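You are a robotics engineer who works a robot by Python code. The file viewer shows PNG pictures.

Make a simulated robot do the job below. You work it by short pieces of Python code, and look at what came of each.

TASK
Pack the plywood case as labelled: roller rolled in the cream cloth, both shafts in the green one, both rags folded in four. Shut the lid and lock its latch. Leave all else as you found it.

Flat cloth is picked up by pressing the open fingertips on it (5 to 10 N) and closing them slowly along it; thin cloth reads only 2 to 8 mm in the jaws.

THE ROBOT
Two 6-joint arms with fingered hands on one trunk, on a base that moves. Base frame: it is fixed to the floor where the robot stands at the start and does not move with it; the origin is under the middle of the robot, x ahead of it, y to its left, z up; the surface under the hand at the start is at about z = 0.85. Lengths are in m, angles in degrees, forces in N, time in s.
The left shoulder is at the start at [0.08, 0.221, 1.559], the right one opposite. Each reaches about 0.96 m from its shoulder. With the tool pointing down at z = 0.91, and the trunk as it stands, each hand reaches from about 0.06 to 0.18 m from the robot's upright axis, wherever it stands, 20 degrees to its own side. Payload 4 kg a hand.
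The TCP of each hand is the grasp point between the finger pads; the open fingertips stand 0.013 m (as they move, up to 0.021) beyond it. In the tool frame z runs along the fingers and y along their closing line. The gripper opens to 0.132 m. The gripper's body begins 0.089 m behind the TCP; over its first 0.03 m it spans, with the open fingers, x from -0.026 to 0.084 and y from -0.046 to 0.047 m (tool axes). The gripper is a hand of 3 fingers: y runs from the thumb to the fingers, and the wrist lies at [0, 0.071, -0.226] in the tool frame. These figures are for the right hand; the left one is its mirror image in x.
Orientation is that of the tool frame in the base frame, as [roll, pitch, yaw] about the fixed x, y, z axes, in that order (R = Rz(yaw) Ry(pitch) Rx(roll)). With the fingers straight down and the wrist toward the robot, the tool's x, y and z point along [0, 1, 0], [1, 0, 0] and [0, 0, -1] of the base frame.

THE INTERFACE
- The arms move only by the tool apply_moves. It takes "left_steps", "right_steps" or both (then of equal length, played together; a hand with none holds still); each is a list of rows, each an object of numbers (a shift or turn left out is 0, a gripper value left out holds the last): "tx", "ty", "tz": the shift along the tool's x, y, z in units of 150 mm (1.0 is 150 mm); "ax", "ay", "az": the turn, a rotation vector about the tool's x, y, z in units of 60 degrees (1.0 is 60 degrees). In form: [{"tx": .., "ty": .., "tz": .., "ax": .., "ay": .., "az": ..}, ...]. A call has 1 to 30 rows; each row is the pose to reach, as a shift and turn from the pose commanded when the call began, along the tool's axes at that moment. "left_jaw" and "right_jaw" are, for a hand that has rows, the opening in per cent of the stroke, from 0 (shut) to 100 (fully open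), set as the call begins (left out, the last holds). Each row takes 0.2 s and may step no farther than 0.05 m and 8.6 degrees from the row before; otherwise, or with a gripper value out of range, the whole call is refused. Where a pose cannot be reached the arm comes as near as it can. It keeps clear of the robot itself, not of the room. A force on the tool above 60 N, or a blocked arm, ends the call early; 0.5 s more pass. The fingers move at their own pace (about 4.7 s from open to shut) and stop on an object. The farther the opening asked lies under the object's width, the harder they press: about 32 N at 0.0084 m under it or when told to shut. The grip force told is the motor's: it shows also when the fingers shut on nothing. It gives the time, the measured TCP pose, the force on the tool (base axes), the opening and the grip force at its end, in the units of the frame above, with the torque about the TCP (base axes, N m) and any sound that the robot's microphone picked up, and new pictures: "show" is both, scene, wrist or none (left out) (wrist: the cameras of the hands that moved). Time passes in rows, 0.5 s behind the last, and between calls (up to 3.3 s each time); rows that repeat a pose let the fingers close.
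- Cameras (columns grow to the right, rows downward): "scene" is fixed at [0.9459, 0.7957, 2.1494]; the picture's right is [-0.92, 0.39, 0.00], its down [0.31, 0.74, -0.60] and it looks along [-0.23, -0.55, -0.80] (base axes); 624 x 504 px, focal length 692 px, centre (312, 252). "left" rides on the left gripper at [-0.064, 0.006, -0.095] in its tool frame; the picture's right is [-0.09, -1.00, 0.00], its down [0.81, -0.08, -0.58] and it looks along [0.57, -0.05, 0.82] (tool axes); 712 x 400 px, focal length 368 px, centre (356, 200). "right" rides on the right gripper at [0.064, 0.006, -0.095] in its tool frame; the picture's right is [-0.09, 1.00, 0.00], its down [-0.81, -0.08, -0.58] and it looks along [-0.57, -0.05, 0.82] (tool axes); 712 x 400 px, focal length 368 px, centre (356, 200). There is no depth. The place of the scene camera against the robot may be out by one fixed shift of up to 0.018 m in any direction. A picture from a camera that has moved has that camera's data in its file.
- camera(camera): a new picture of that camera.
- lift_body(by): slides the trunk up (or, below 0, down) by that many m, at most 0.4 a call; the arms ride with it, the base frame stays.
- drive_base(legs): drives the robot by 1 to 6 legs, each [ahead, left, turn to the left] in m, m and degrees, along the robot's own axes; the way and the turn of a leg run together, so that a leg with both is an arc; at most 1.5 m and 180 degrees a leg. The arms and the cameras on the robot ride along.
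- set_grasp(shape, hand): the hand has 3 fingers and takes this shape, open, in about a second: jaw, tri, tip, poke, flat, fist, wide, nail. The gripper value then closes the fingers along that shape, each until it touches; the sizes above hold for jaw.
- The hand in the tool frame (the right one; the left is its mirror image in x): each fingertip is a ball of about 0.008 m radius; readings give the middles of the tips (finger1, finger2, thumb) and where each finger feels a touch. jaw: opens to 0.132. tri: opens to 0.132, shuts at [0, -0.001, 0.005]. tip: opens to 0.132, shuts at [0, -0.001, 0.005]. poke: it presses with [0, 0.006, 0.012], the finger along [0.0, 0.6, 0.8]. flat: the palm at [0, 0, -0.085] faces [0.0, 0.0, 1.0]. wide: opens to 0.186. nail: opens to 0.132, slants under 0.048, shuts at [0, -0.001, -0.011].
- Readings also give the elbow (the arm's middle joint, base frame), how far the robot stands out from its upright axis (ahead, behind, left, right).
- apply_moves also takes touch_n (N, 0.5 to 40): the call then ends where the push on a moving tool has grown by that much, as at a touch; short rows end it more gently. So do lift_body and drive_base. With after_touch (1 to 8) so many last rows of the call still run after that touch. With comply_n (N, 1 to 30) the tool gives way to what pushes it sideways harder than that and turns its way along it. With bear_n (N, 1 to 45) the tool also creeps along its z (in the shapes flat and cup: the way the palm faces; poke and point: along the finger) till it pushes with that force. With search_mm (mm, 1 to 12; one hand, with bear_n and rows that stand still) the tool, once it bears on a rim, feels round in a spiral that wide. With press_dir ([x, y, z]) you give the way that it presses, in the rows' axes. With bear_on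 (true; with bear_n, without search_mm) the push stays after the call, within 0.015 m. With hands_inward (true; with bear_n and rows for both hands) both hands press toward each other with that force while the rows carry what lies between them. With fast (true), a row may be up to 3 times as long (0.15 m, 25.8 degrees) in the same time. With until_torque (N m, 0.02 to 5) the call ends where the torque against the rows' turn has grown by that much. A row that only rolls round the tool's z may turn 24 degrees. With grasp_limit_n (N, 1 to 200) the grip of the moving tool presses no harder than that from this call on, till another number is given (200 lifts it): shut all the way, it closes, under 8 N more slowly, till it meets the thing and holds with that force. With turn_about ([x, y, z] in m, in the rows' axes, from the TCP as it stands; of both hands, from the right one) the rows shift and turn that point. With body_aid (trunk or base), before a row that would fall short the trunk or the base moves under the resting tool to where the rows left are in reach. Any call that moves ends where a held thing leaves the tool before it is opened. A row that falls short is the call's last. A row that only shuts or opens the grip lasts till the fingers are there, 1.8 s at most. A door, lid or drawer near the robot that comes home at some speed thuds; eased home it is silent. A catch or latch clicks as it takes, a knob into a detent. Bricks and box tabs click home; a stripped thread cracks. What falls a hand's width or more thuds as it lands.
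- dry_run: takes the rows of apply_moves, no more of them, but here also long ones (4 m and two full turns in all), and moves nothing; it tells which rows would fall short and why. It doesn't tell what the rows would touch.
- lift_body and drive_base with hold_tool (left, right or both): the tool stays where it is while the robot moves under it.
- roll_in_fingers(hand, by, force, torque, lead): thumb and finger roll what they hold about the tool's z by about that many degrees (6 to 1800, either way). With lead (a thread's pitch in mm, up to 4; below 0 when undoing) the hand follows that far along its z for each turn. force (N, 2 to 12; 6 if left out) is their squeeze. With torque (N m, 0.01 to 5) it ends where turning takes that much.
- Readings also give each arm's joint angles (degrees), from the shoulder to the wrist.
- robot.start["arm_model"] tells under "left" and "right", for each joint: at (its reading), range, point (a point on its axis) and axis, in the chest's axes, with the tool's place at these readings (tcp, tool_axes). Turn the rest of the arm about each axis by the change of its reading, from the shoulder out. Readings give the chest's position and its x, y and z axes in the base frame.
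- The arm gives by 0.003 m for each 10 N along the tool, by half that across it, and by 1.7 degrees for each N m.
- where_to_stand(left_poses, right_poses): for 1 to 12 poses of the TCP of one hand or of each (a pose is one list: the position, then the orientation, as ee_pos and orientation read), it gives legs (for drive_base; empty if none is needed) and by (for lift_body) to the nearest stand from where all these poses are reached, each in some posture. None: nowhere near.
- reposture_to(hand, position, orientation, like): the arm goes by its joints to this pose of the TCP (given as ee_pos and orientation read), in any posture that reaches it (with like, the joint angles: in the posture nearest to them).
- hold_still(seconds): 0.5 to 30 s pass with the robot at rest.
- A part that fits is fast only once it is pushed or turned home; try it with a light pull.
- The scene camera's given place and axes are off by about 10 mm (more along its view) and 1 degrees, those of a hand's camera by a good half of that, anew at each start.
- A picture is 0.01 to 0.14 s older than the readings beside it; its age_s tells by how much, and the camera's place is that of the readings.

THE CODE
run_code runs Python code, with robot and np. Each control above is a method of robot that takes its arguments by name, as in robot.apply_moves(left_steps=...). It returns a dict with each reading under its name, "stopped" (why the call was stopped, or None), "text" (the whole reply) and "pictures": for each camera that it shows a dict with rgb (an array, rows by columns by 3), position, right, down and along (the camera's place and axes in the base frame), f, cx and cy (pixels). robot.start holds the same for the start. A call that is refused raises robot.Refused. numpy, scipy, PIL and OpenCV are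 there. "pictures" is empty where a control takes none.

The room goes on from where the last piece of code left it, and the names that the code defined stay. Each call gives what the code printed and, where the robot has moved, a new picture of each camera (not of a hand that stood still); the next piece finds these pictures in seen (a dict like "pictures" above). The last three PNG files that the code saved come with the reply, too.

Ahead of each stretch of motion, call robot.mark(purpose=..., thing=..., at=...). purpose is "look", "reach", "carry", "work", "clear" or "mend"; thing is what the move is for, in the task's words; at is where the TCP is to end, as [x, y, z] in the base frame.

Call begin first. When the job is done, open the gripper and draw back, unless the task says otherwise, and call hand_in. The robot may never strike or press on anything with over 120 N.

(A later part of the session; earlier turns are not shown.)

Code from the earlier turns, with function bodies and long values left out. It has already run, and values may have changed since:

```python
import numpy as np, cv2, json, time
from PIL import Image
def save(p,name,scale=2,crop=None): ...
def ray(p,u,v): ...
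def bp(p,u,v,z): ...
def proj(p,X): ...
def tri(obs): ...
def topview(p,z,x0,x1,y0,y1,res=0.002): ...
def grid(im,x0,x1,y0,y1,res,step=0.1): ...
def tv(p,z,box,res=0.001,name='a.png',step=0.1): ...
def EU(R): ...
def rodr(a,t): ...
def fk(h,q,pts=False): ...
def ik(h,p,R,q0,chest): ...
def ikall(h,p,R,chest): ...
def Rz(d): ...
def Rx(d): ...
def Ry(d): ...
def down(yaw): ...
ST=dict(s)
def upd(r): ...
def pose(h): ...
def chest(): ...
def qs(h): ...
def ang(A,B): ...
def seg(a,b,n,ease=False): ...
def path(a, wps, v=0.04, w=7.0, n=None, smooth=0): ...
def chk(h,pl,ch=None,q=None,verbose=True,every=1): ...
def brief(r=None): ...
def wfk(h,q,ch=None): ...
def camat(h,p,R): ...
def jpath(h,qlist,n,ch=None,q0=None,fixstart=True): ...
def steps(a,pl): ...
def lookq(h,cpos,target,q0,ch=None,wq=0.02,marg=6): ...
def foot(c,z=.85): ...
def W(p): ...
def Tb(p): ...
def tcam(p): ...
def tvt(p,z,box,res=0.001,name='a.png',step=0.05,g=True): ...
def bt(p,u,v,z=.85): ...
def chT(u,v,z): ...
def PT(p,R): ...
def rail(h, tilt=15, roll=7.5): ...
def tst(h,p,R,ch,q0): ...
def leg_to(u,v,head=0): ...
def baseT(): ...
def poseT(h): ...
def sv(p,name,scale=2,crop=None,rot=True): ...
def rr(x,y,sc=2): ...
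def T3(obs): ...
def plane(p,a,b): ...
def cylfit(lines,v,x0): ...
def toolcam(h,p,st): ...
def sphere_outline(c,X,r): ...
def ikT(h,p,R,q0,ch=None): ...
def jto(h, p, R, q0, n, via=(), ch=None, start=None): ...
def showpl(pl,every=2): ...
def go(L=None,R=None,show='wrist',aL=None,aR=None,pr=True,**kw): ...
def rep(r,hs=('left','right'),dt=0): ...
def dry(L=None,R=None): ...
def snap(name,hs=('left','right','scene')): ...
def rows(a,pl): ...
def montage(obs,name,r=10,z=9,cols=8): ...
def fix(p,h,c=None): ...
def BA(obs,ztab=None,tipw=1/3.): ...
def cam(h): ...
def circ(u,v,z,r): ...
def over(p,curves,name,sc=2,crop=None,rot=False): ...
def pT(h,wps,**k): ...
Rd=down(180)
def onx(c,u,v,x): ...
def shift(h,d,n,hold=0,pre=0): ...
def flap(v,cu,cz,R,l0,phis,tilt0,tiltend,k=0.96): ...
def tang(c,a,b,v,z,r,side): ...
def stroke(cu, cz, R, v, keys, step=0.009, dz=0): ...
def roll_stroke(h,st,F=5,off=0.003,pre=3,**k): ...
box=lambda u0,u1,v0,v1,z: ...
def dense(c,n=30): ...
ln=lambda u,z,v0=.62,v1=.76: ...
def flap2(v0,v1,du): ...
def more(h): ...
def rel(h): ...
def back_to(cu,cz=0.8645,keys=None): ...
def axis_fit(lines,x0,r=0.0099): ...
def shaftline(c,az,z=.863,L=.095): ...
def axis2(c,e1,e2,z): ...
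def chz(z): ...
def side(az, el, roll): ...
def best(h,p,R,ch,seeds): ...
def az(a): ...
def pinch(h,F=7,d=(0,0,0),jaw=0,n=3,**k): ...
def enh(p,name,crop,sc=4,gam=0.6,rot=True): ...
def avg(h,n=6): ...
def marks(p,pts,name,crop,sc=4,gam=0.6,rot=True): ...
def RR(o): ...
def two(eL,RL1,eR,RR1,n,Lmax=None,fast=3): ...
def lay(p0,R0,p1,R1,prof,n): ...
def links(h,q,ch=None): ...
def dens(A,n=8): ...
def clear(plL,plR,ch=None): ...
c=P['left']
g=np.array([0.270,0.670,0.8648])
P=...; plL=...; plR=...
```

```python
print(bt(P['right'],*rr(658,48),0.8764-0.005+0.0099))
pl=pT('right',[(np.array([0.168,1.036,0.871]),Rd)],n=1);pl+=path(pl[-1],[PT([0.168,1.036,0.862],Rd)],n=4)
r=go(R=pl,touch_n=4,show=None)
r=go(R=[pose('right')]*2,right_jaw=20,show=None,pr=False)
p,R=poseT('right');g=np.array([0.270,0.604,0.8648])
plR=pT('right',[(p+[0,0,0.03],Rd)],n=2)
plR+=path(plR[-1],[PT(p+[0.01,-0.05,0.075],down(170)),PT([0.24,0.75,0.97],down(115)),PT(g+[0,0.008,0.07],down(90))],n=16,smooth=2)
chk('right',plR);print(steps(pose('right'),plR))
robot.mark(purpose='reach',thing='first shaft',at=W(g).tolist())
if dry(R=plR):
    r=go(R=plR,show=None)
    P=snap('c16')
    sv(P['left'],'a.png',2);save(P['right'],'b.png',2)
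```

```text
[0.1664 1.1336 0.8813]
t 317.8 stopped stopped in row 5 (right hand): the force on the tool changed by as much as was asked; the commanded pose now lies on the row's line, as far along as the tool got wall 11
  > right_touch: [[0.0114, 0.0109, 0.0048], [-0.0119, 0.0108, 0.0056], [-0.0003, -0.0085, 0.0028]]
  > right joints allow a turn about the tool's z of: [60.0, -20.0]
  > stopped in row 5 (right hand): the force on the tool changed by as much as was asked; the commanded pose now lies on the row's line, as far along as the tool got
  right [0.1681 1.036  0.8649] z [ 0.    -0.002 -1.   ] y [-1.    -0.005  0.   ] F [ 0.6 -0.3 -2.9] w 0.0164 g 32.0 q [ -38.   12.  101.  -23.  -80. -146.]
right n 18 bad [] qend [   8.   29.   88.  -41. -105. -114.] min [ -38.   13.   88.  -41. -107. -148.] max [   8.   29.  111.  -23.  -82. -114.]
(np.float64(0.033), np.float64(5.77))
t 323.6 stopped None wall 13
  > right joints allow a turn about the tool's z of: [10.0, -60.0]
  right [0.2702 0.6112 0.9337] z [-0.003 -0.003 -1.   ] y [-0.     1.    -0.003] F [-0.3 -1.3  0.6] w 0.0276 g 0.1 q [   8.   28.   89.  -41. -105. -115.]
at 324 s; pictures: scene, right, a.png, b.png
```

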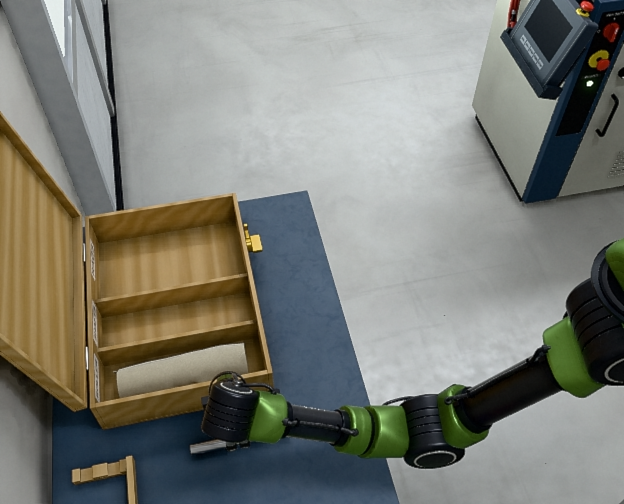

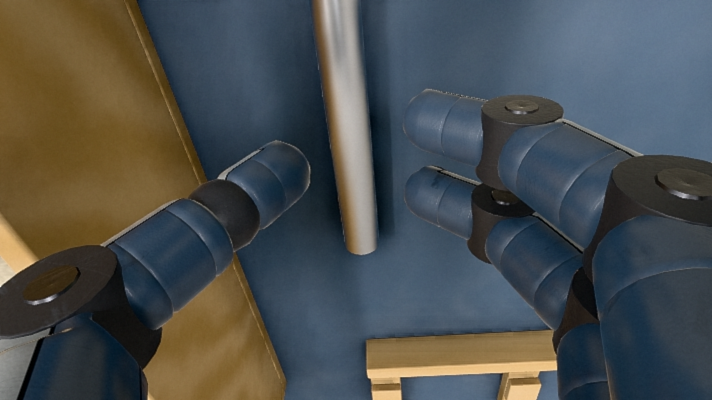

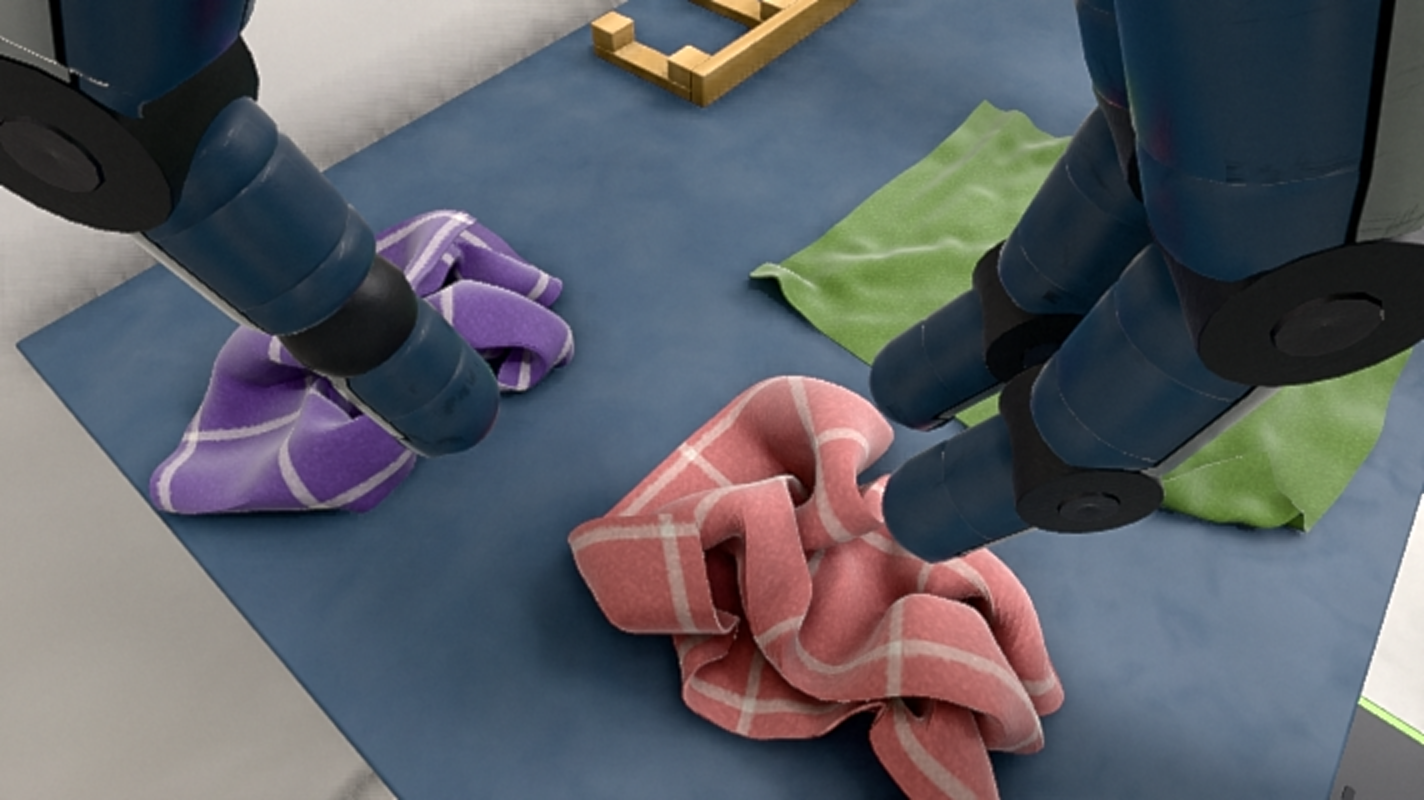

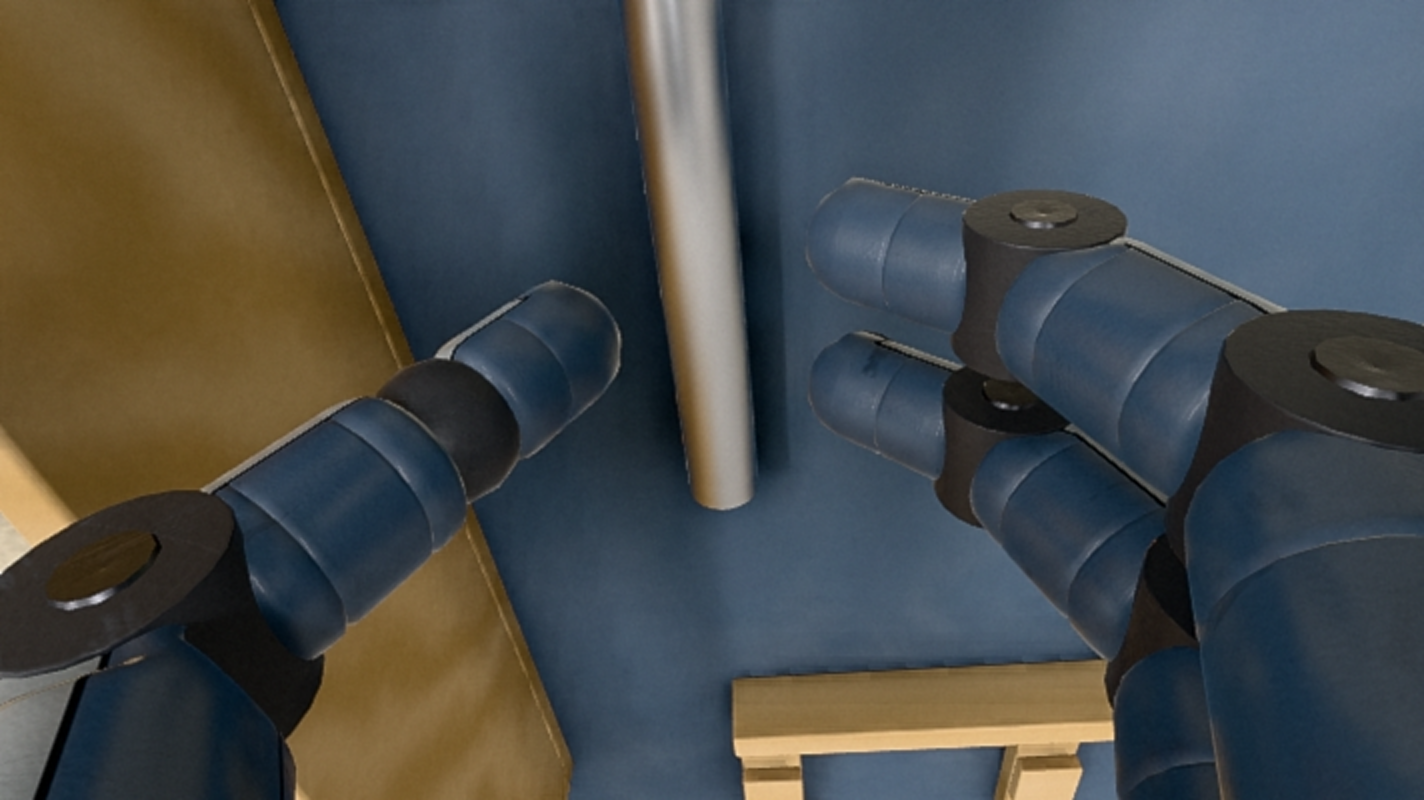

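```python
c=P['right'];a=bt(c,675/2,0,0.86);b=bt(c,722/2,470/2,0.86);en=bt(c,724/2,509/2,0.8699);print(a,b,en)
azs=np.degrees(np.arctan2(b[1]-a[1],b[0]-a[0]));g=np.array([en[0]-0.0935,np.interp(en[0]-0.0935,[a[0],b[0]],[a[1],b[1]]),0.8648]);print(azs,g)
plR=pT('right',[(g+[0,0,0.03],down(90+azs)),(g,down(90+azs))],n=5,smooth=1)
if abs(azs)<4 and abs(g[1]-0.604)<0.006 and dry(R=plR):
    r=go(R=plR,show=None)
    r=go(R=[pose('right')]*3,right_jaw=2,show=None)
    e=np.array([0.125,1.036,0.895])
    plR=pT('right',[(g+[0,0.005,0.04],down(91)),(np.array([0.21,0.80,0.96]),down(132)),(e+[0,-0.04,0.04],down(176)),(e,Rd)],n=21,smooth=2)
    chk('right',plR);print(steps(pose('right'),plR))
    robot.mark(purpose='carry',thing='first shaft',at=W([0.125,1.036,0.865]).tolist())
    if 0.013<ST['right_gripper_width']<0.021 and dry(R=plR):
        r=go(R=plR,show=None)
        P=snap('c17',('left','right'))
        sv(P['right'],'b.png',2)
```

```text
[0.2363 0.6061 0.86  ] [0.3556 0.6041 0.86  ] [0.3614 0.604  0.8699]
-0.996493178656934 [0.2679 0.6056 0.8648]
t 325.0 stopped None wall 3
  > right joints allow a turn about the tool's z of: [30.0, -60.0]
  right [0.2676 0.6065 0.8649] z [ 0.004  0.003 -1.   ] y [0.016 1.    0.003] F [-0.3 -1.5  1.4] w 0.0276 g 0.1 q [   9.   25.   82.  -40.  -98. -108.]
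t 327.2 stopped None wall 5
  > left_mean force: [0.04, -0.42, -0.06]
  > right_mean force: [-0.47, -1.13, 1.15]
  > right_touch: [[0.0106, 0.0087, 0.0038], [-0.0121, 0.0099, 0.0048], [0.0003, -0.0107, 0.0031]]
  > right joints allow a turn about the tool's z of: [30.0, -60.0]
  right [0.2674 0.6065 0.8642] z [ 0.004  0.003 -1.   ] y [0.016 1.    0.003] F [ 0.1 -1.   0.7] w 0.0174 g 32.0 q [   9.   25.   83.  -40.  -98. -108.]
right n 21 bad [] qend [ -41.   10.  110.  -25.  -87. -145.] min [ -41.    9.   85.  -40. -103. -148.] max [   8.   26.  118.  -25.  -87. -110.]
(np.float64(0.0272), np.float64(4.86))
t 332.6 stopped None wall 15
  > right_touch: [[0.0102, 0.0087, 0.0034], [-0.0112, 0.0081, 0.005], [-0.0003, -0.0115, 0.0028]]
  > right joints allow a turn about the tool's z of: [50.0, -20.0]
  right [0.1265 1.0362 0.8959] z [-0.002 -0.003 -1.   ] y [-1.     0.003  0.002] F [ 0.4 -0.1 -4.7] w 0.0167 g 31.9 q [ -42.    9.  111.  -25.  -88. -145.]
at 333 s; pictures: scene, right, b.png
```

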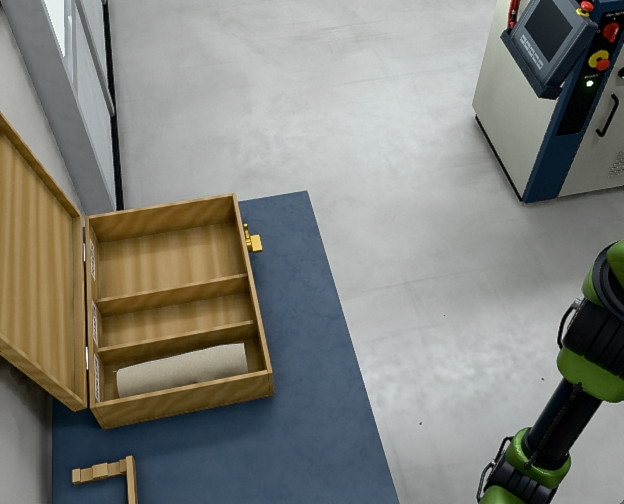

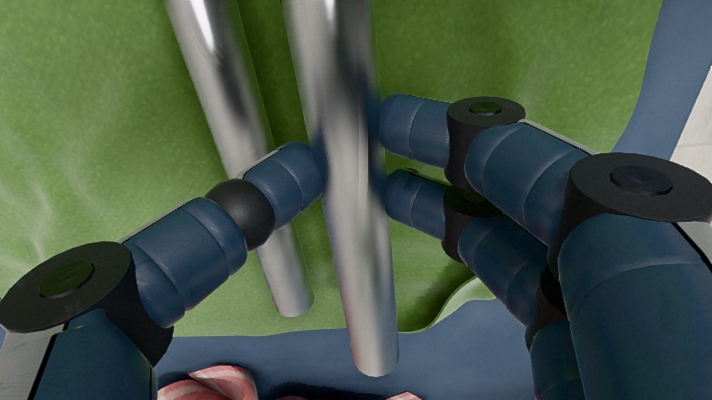

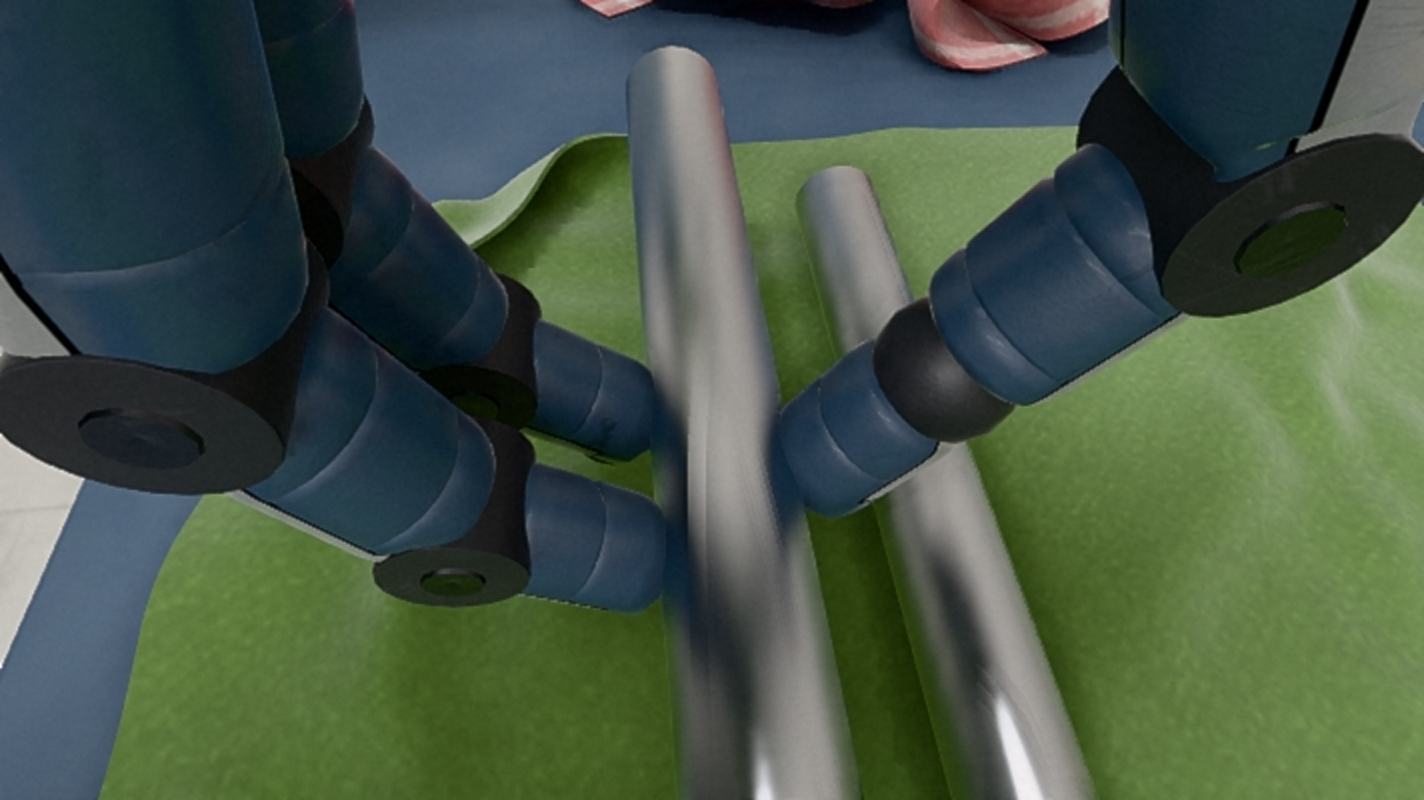

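```python
c=P['right'];print([bt(c,*rr(x,y),0.862) for x,y in[(955,800),(1095,800),(800,205),(878,200)]],[bt(c,*rr(x,y),0.853) for x,y in[(100,800),(150,600),(197,497)]])
pl=pT('right',[(np.array([0.1235,1.0355,0.871]),Rd)],n=3);pl+=path(pl[-1],[PT([0.1235,1.0355,0.862],Rd)],n=4)
r=go(R=pl,touch_n=4,show=None)
r=go(R=[pose('right')]*2,right_jaw=19,show=None,pr=False)
p,R=poseT('right')
plR=pT('right',[(p+[0,0,0.028],Rd)],n=2)
plR+=path(plR[-1],[PT(p+[-0.01,-0.03,0.06],Rd),PT([0.075,0.93,0.95],Rd)],n=10,smooth=1)
plL=pT('left',[(np.array([0.10,1.17,0.95]),down(193))],n=12)
chk('right',plR);chk('left',plL);print(clear(plL,plR))
robot.mark(purpose='reach',thing='green cloth',at=W([0.055,0.96,0.866]).tolist())
if dry(L=plL,R=plR):
    r=go(L=plL,R=plR,left_jaw=21,show=None)
    P=snap('c18',('left','right'))
    sv(P['left'],'a.png',2);sv(P['right'],'b.png',2)
    a=tvt(P['left'],0.853,(0.0,0.25,0.85,1.25),0.0005,None);b=tvt(P['right'],0.853,(0.0,0.25,0.85,1.25),0.0005,None);Image.fromarray(np.vstack([a,b])).save('c.png')
```

```text
[array([0.1574, 0.994 , 0.862 ]), array([0.1776, 0.9919, 0.862 ]), array([0.1576, 1.1245, 0.862 ]), array([0.1772, 1.1244, 0.862 ])] [array([0.0284, 1.0086, 0.853 ]), array([0.0255, 1.0408, 0.853 ]), array([0.0278, 1.0614, 0.853 ])]
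t 335.2 stopped stopped in row 7 (right hand): the force on the tool changed by as much as was asked; the commanded pose now lies on the row's line, as far along as the tool got wall 18
  > right_touch: [[0.0111, 0.008, 0.0056], [-0.0111, 0.0082, 0.0055], [-0.0004, -0.0113, 0.0034]]
  > right joints allow a turn about the tool's z of: [60.0, -20.0]
  > stopped in row 7 (right hand): the force on the tool changed by as much as was asked; the commanded pose now lies on the row's line, as far along as the tool got
  right [0.1236 1.0356 0.8651] z [-0.002  0.003 -1.   ] y [-1.     0.003  0.002] F [ 0.3  0.2 -3.3] w 0.017 g 31.9 q [ -42.    7.  108.  -25.  -83. -143.]
right n 12 bad [] qend [ -32.   -1.  133.  -20.  -96. -157.] min [ -41.   -1.  108.  -25.  -96. -157.] max [ -32.    9.  133.  -20.  -85. -144.]
left n 12 bad [] qend [ -10.   -3.  136.  -15.  -95. -163.] min [ -10.   -3.  124.  -15. -108. -169.] max [  15.   23.  136.  -12.  -95. -163.]
[0.24 0.23 0.24 0.23 0.23 0.23 0.23 0.23 0.23 0.23 0.23 0.23]
t 340.6 stopped None wall 16
  > left joints allow a turn about the tool's z of: [10.0, -50.0]
  > right joints allow a turn about the tool's z of: [40.0, -10.0]
  left [0.0999 1.1699 0.95  ] z [-0.003 -0.002 -1.   ] y [-0.974 -0.225  0.003] F [-0.5 -0.4 -0.6] w 0.0279 g 0.1 q [ -10.   -4.  137.  -15.  -95. -163.]
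  right [0.0747 0.9295 0.9492] z [-0.002  0.003 -1.   ] y [-1.    -0.005  0.002] F [ 0.1  0.1 -0.7] w 0.0251 g 0.0 q [ -33.   -1.  134.  -20.  -96. -157.]
at 341 s; pictures: scene, right, left, a.png, b.png, c.png
```

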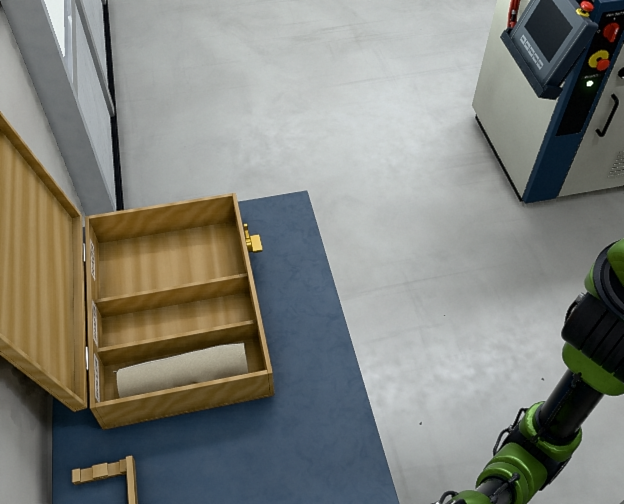

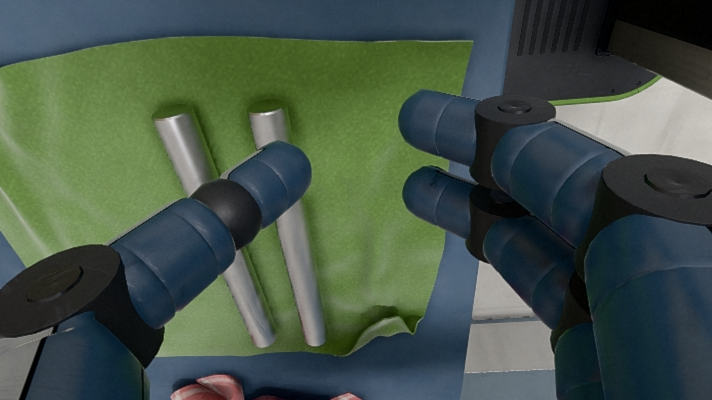

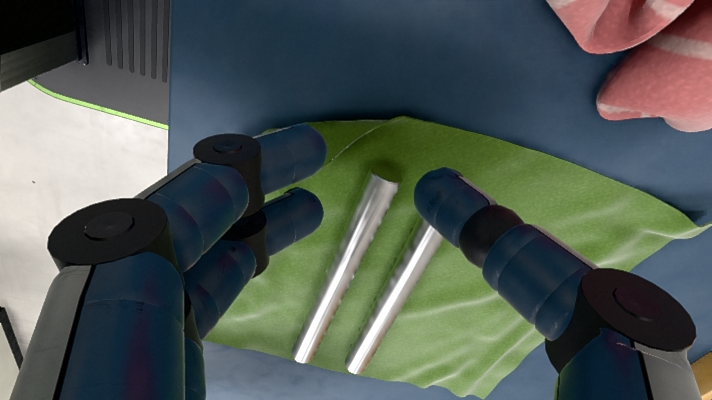

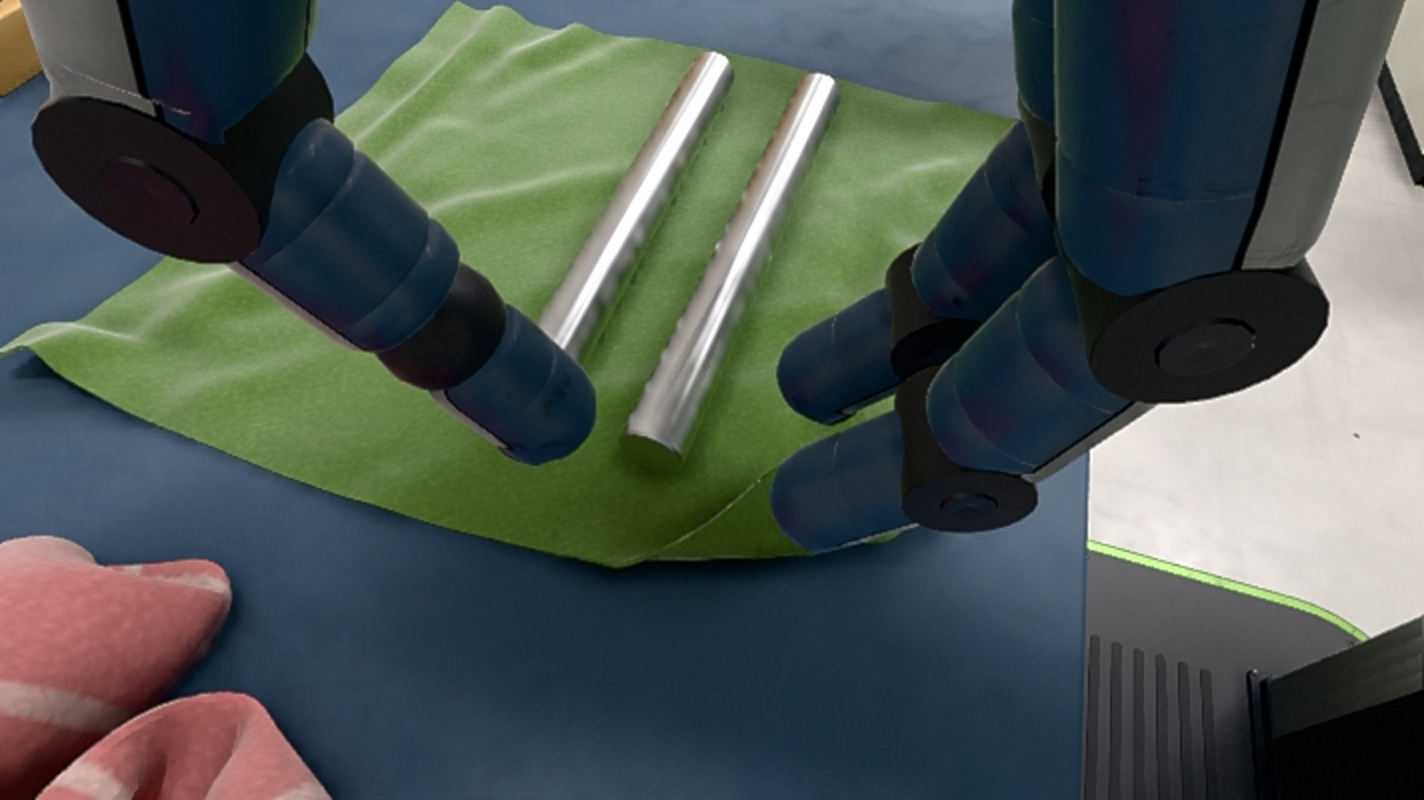

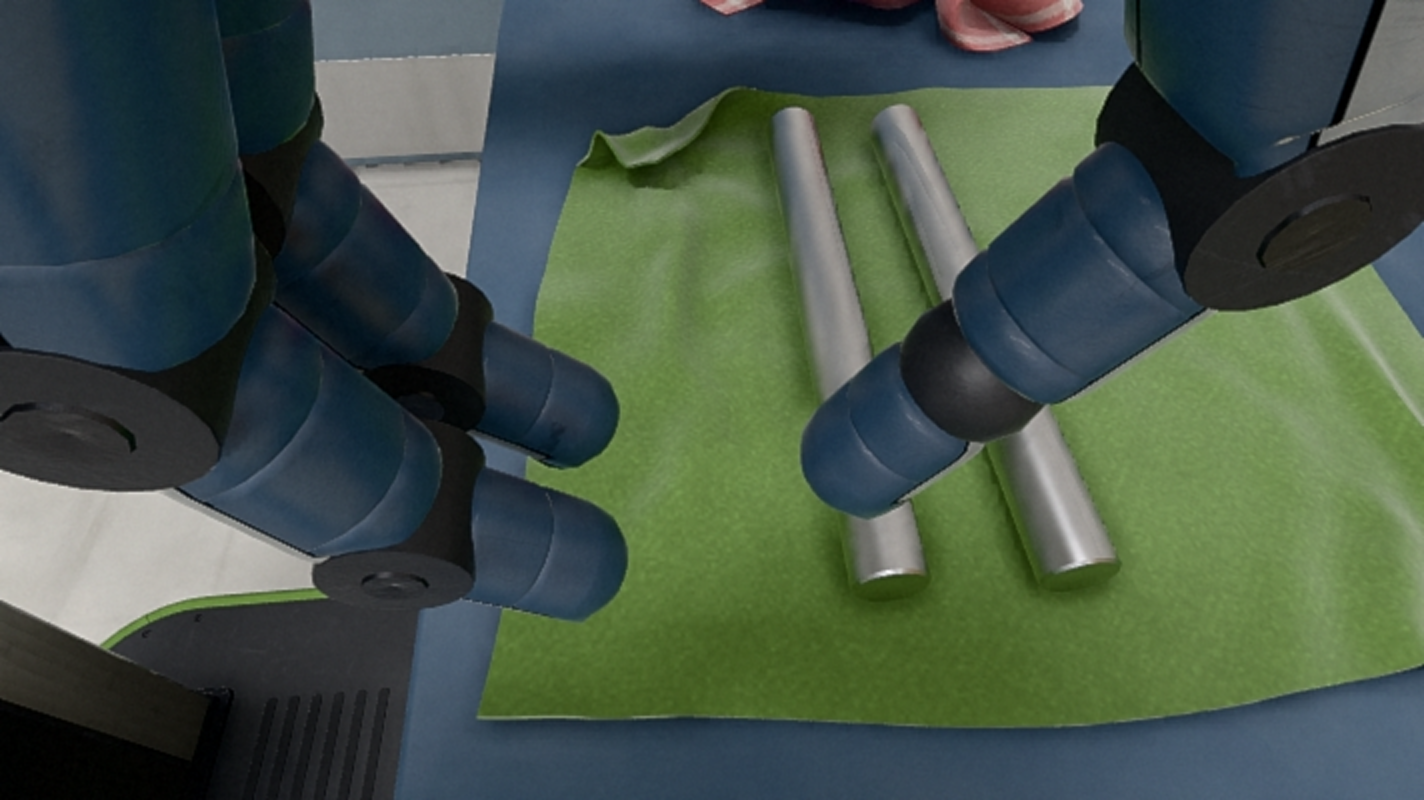

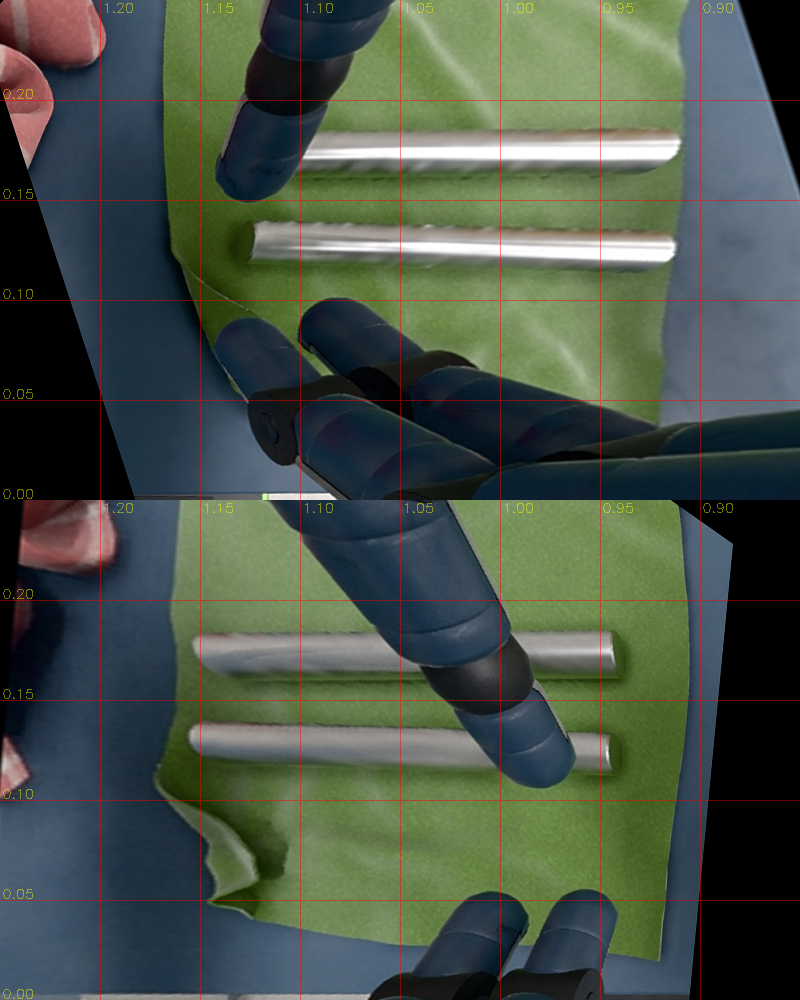

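```python
vR,vL=0.947,1.092
gR=np.array([0.055,vR,0.867]);gL=np.array([0.0615,vL,0.867])
plR=pT('right',[(gR+[0,0,0.025],Rd),(gR,Rd)],n=8,smooth=1);plL=pT('left',[(gL+[0,0,0.035],Rd),(gL,Rd)],n=8,smooth=1)
chk('right',plR);chk('left',plL);print(clear(plL,plR))
robot.mark(purpose='reach',thing='green cloth',at=W(gR).tolist())
if dry(L=plL,R=plR):
    r=go(L=plL,R=plR,left_jaw=21,right_jaw=22,show=None)
    P=snap('c19',('left','right'))
    sv(P['left'],'a.png',2);sv(P['right'],'b.png',2)
```

```text
right n 8 bad [] qend [ -37.   -8.  125.  -23.  -83. -148.] min [ -37.   -8.  125.  -23.  -95. -156.] max [ -33.   -2.  132.  -20.  -83. -148.]
left n 8 bad [] qend [ -24.  -13.  130.  -16.  -79. -158.] min [ -24.  -13.  130.  -16.  -93. -163.] max [ -12.   -5.  136.  -15.  -79. -158.]
[0.21 0.2  0.19 0.17 0.16 0.15 0.15 0.15]
t 342.8 stopped None wall 8
  > left joints allow a turn about the tool's z of: [10.0, -60.0]
  > right joints allow a turn about the tool's z of: [50.0, -20.0]
  left [0.0619 1.0924 0.8664] z [ 0.003  0.    -1.   ] y [-1.    -0.    -0.003] F [-0.2 -0.3  0.3] w 0.0279 g 0.0 q [ -24.  -14.  130.  -16.  -79. -157.]
  right [0.0551 0.9473 0.8675] z [ 0.003 -0.002 -1.   ] y [-1.     0.002 -0.003] F [ 0.3 -0.1  0.4] w 0.0288 g 0.0 q [ -38.   -9.  126.  -23.  -84. -147.]
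at 343 s; pictures: scene, right, left, a.png, b.png
```

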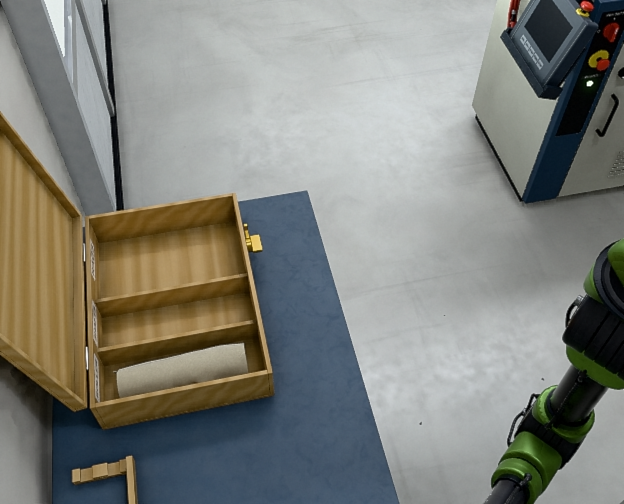

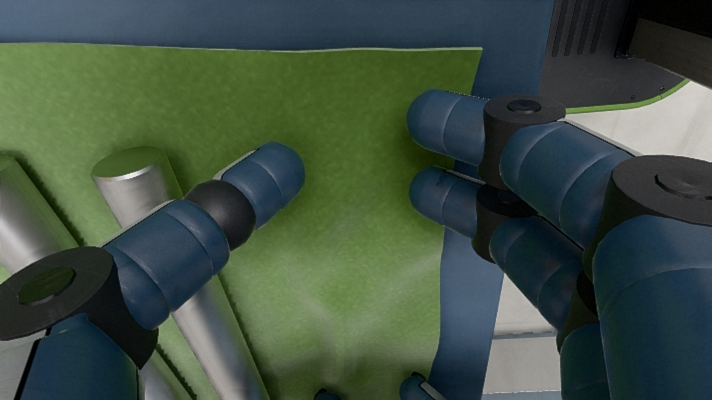

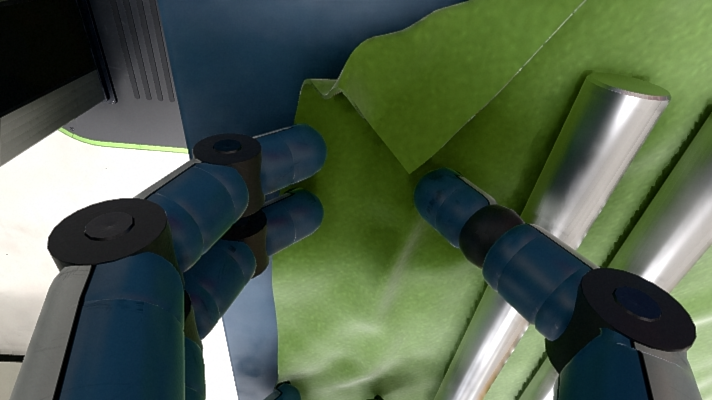

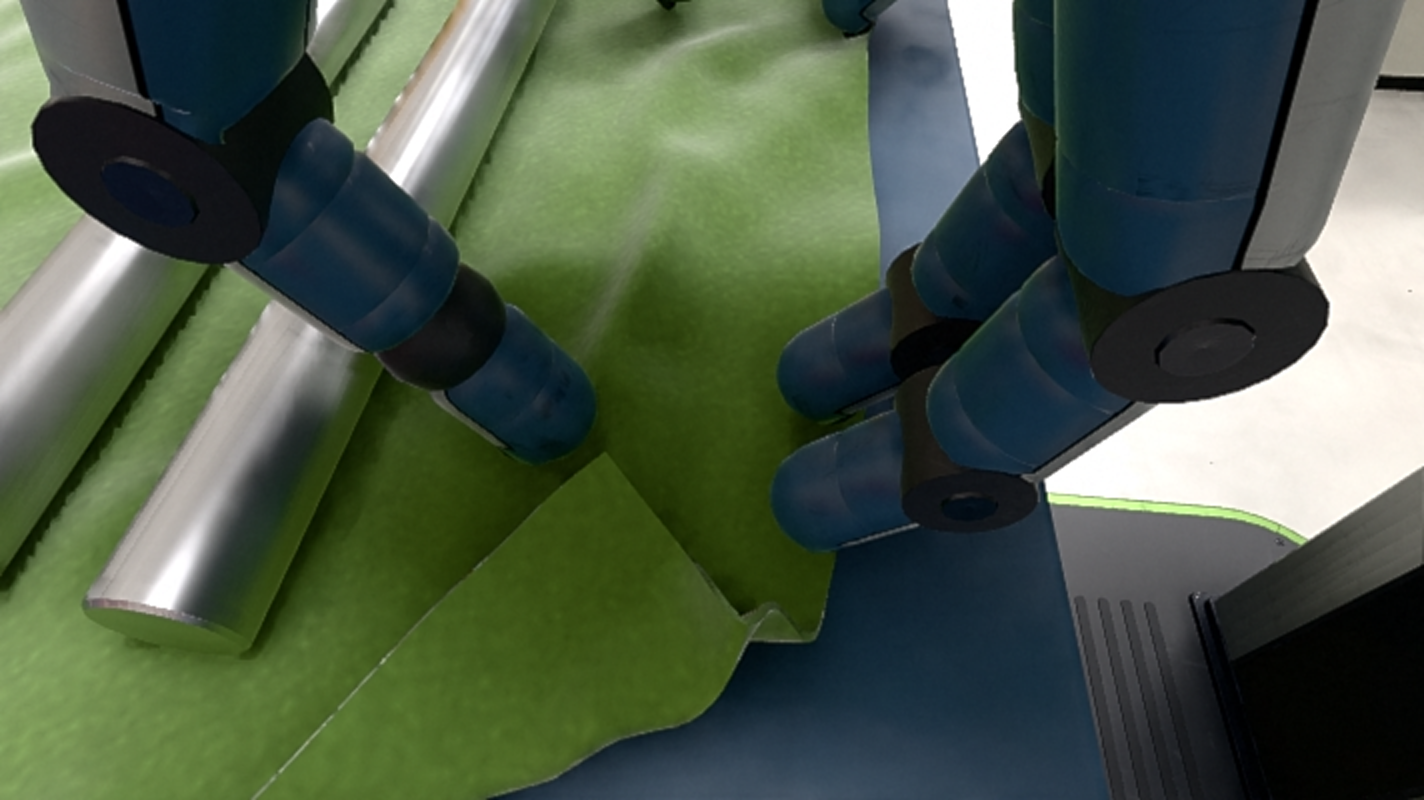

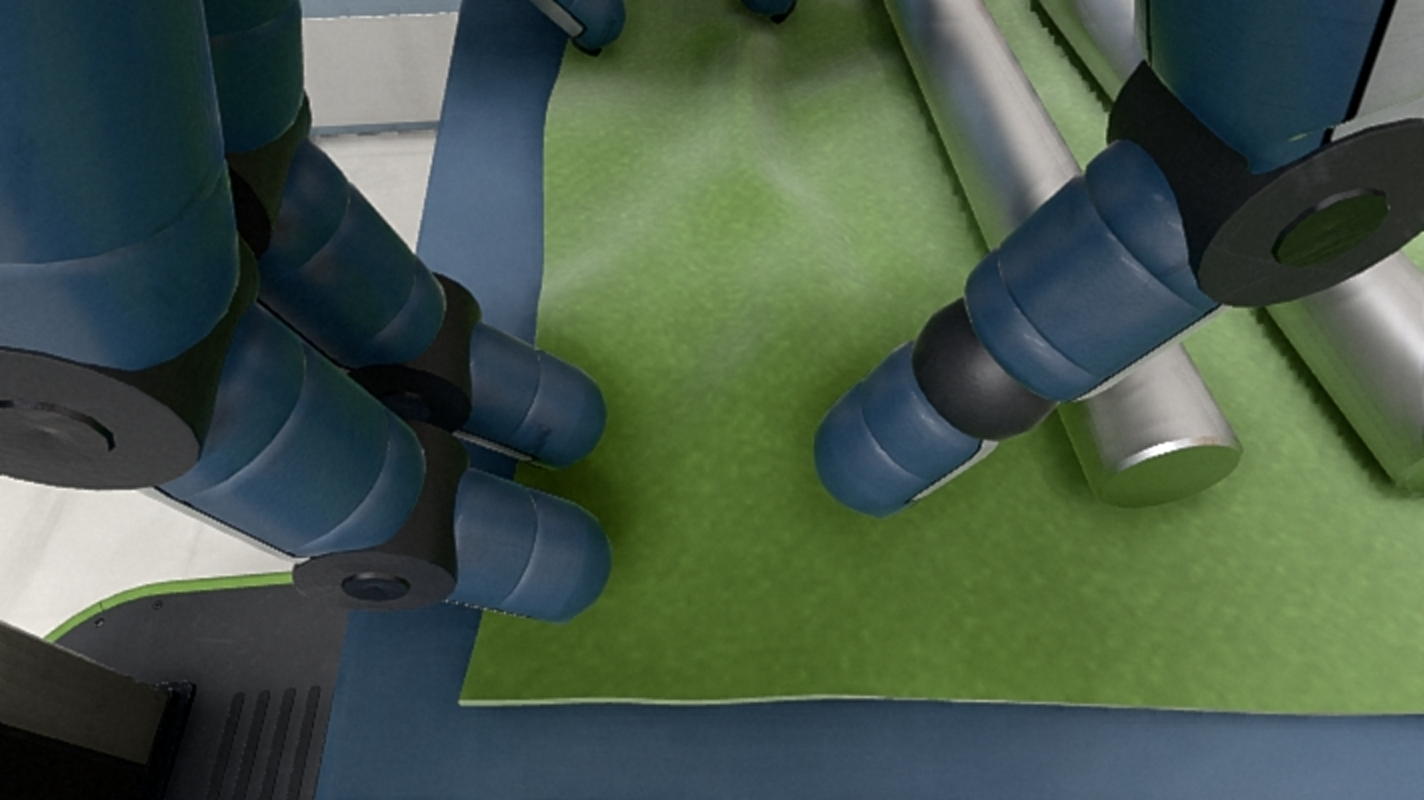

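```python
robot.mark(purpose='work',thing='green cloth',at=W([0.213,0.947,0.878]).tolist())
go(L=[pose('left')]*3,R=[pose('right')]*3,bear_n=7,show=None,pr=False)
r=go(L=shift('left',[0.012,0,0],4,hold=3),R=shift('right',[0.012,0,0],4,hold=3),left_jaw=0,right_jaw=0,bear_n=7,show=None)
plL=flap2(vL,vL,-0.007);plR=flap2(vR,vR,-0.012)
showpl(plR,4);print(steps(pose('right'),plR),steps(pose('left'),plL));chk('right',plR);chk('left',plL)
P=snap('c20',('left','right'))
sv(P['left'],'a.png',2);sv(P['right'],'b.png',2)
```

```text
t 346.0 stopped None wall 29
  > left_mean force: [-0.2, -0.14, 7.81]
  > right_mean force: [1.05, -0.24, 7.59]
  > left joints allow a turn about the tool's z of: [10.0, -60.0]
  > right joints allow a turn about the tool's z of: [60.0, -20.0]
  left [0.0732 1.0918 0.8658] z [ 0.009 -0.002 -1.   ] y [-1.    -0.    -0.009] F [ 0.3 -0.7  5.4] w 0.0 g 31.9 q [ -23.  -13.  129.  -16.  -78. -158.]
  right [0.0663 0.9477 0.8654] z [ 0.009  0.002 -1.   ] y [-1.     0.002 -0.009] F [-1.1  0.1  9.3] w 0.0 g 21.9 q [ -36.   -7.  124.  -23.  -82. -148.]
[0.074  0.947  0.8735] z [ 0.  0. -1.] y [-1.  0.  0.] maxu 0.156 minz 0.860
[0.1026 0.947  0.8986] z [-0.13 -0.   -0.99] y [-0.99  0.    0.13] maxu 0.182 minz 0.875
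[0.1414 0.947  0.8956] z [-0.31  0.   -0.95] y [-0.95  0.    0.31] maxu 0.216 minz 0.858
[0.1712 0.947  0.8919] z [-0.47  0.   -0.88] y [-0.88  0.    0.47] maxu 0.238 minz 0.842
[0.1922 0.947  0.8874] z [-0.47  0.   -0.88] y [-0.88  0.    0.47] maxu 0.259 minz 0.837
[0.1922 0.947  0.8874] z [-0.47  0.   -0.88] y [-0.88  0.    0.47] maxu 0.259 minz 0.837
(np.float64(0.0116), np.float64(2.55)) (np.float64(0.0116), np.float64(2.55))
right n 17 bad [] qend [ -21.   26.   85.   -4. -100. -161.] min [ -35.   -5.   85.  -21. -103. -161.] max [ -21.   26.  124.   -4.  -84. -150.]
left n 17 bad [] qend [ -12.   23.   90.   -3. -101. -168.] min [ -22.  -10.   90.  -15. -104. -168.] max [ -12.   23.  129.   -3.  -80. -159.]
at 346 s; pictures: scene, right, left, a.png, b.png
```

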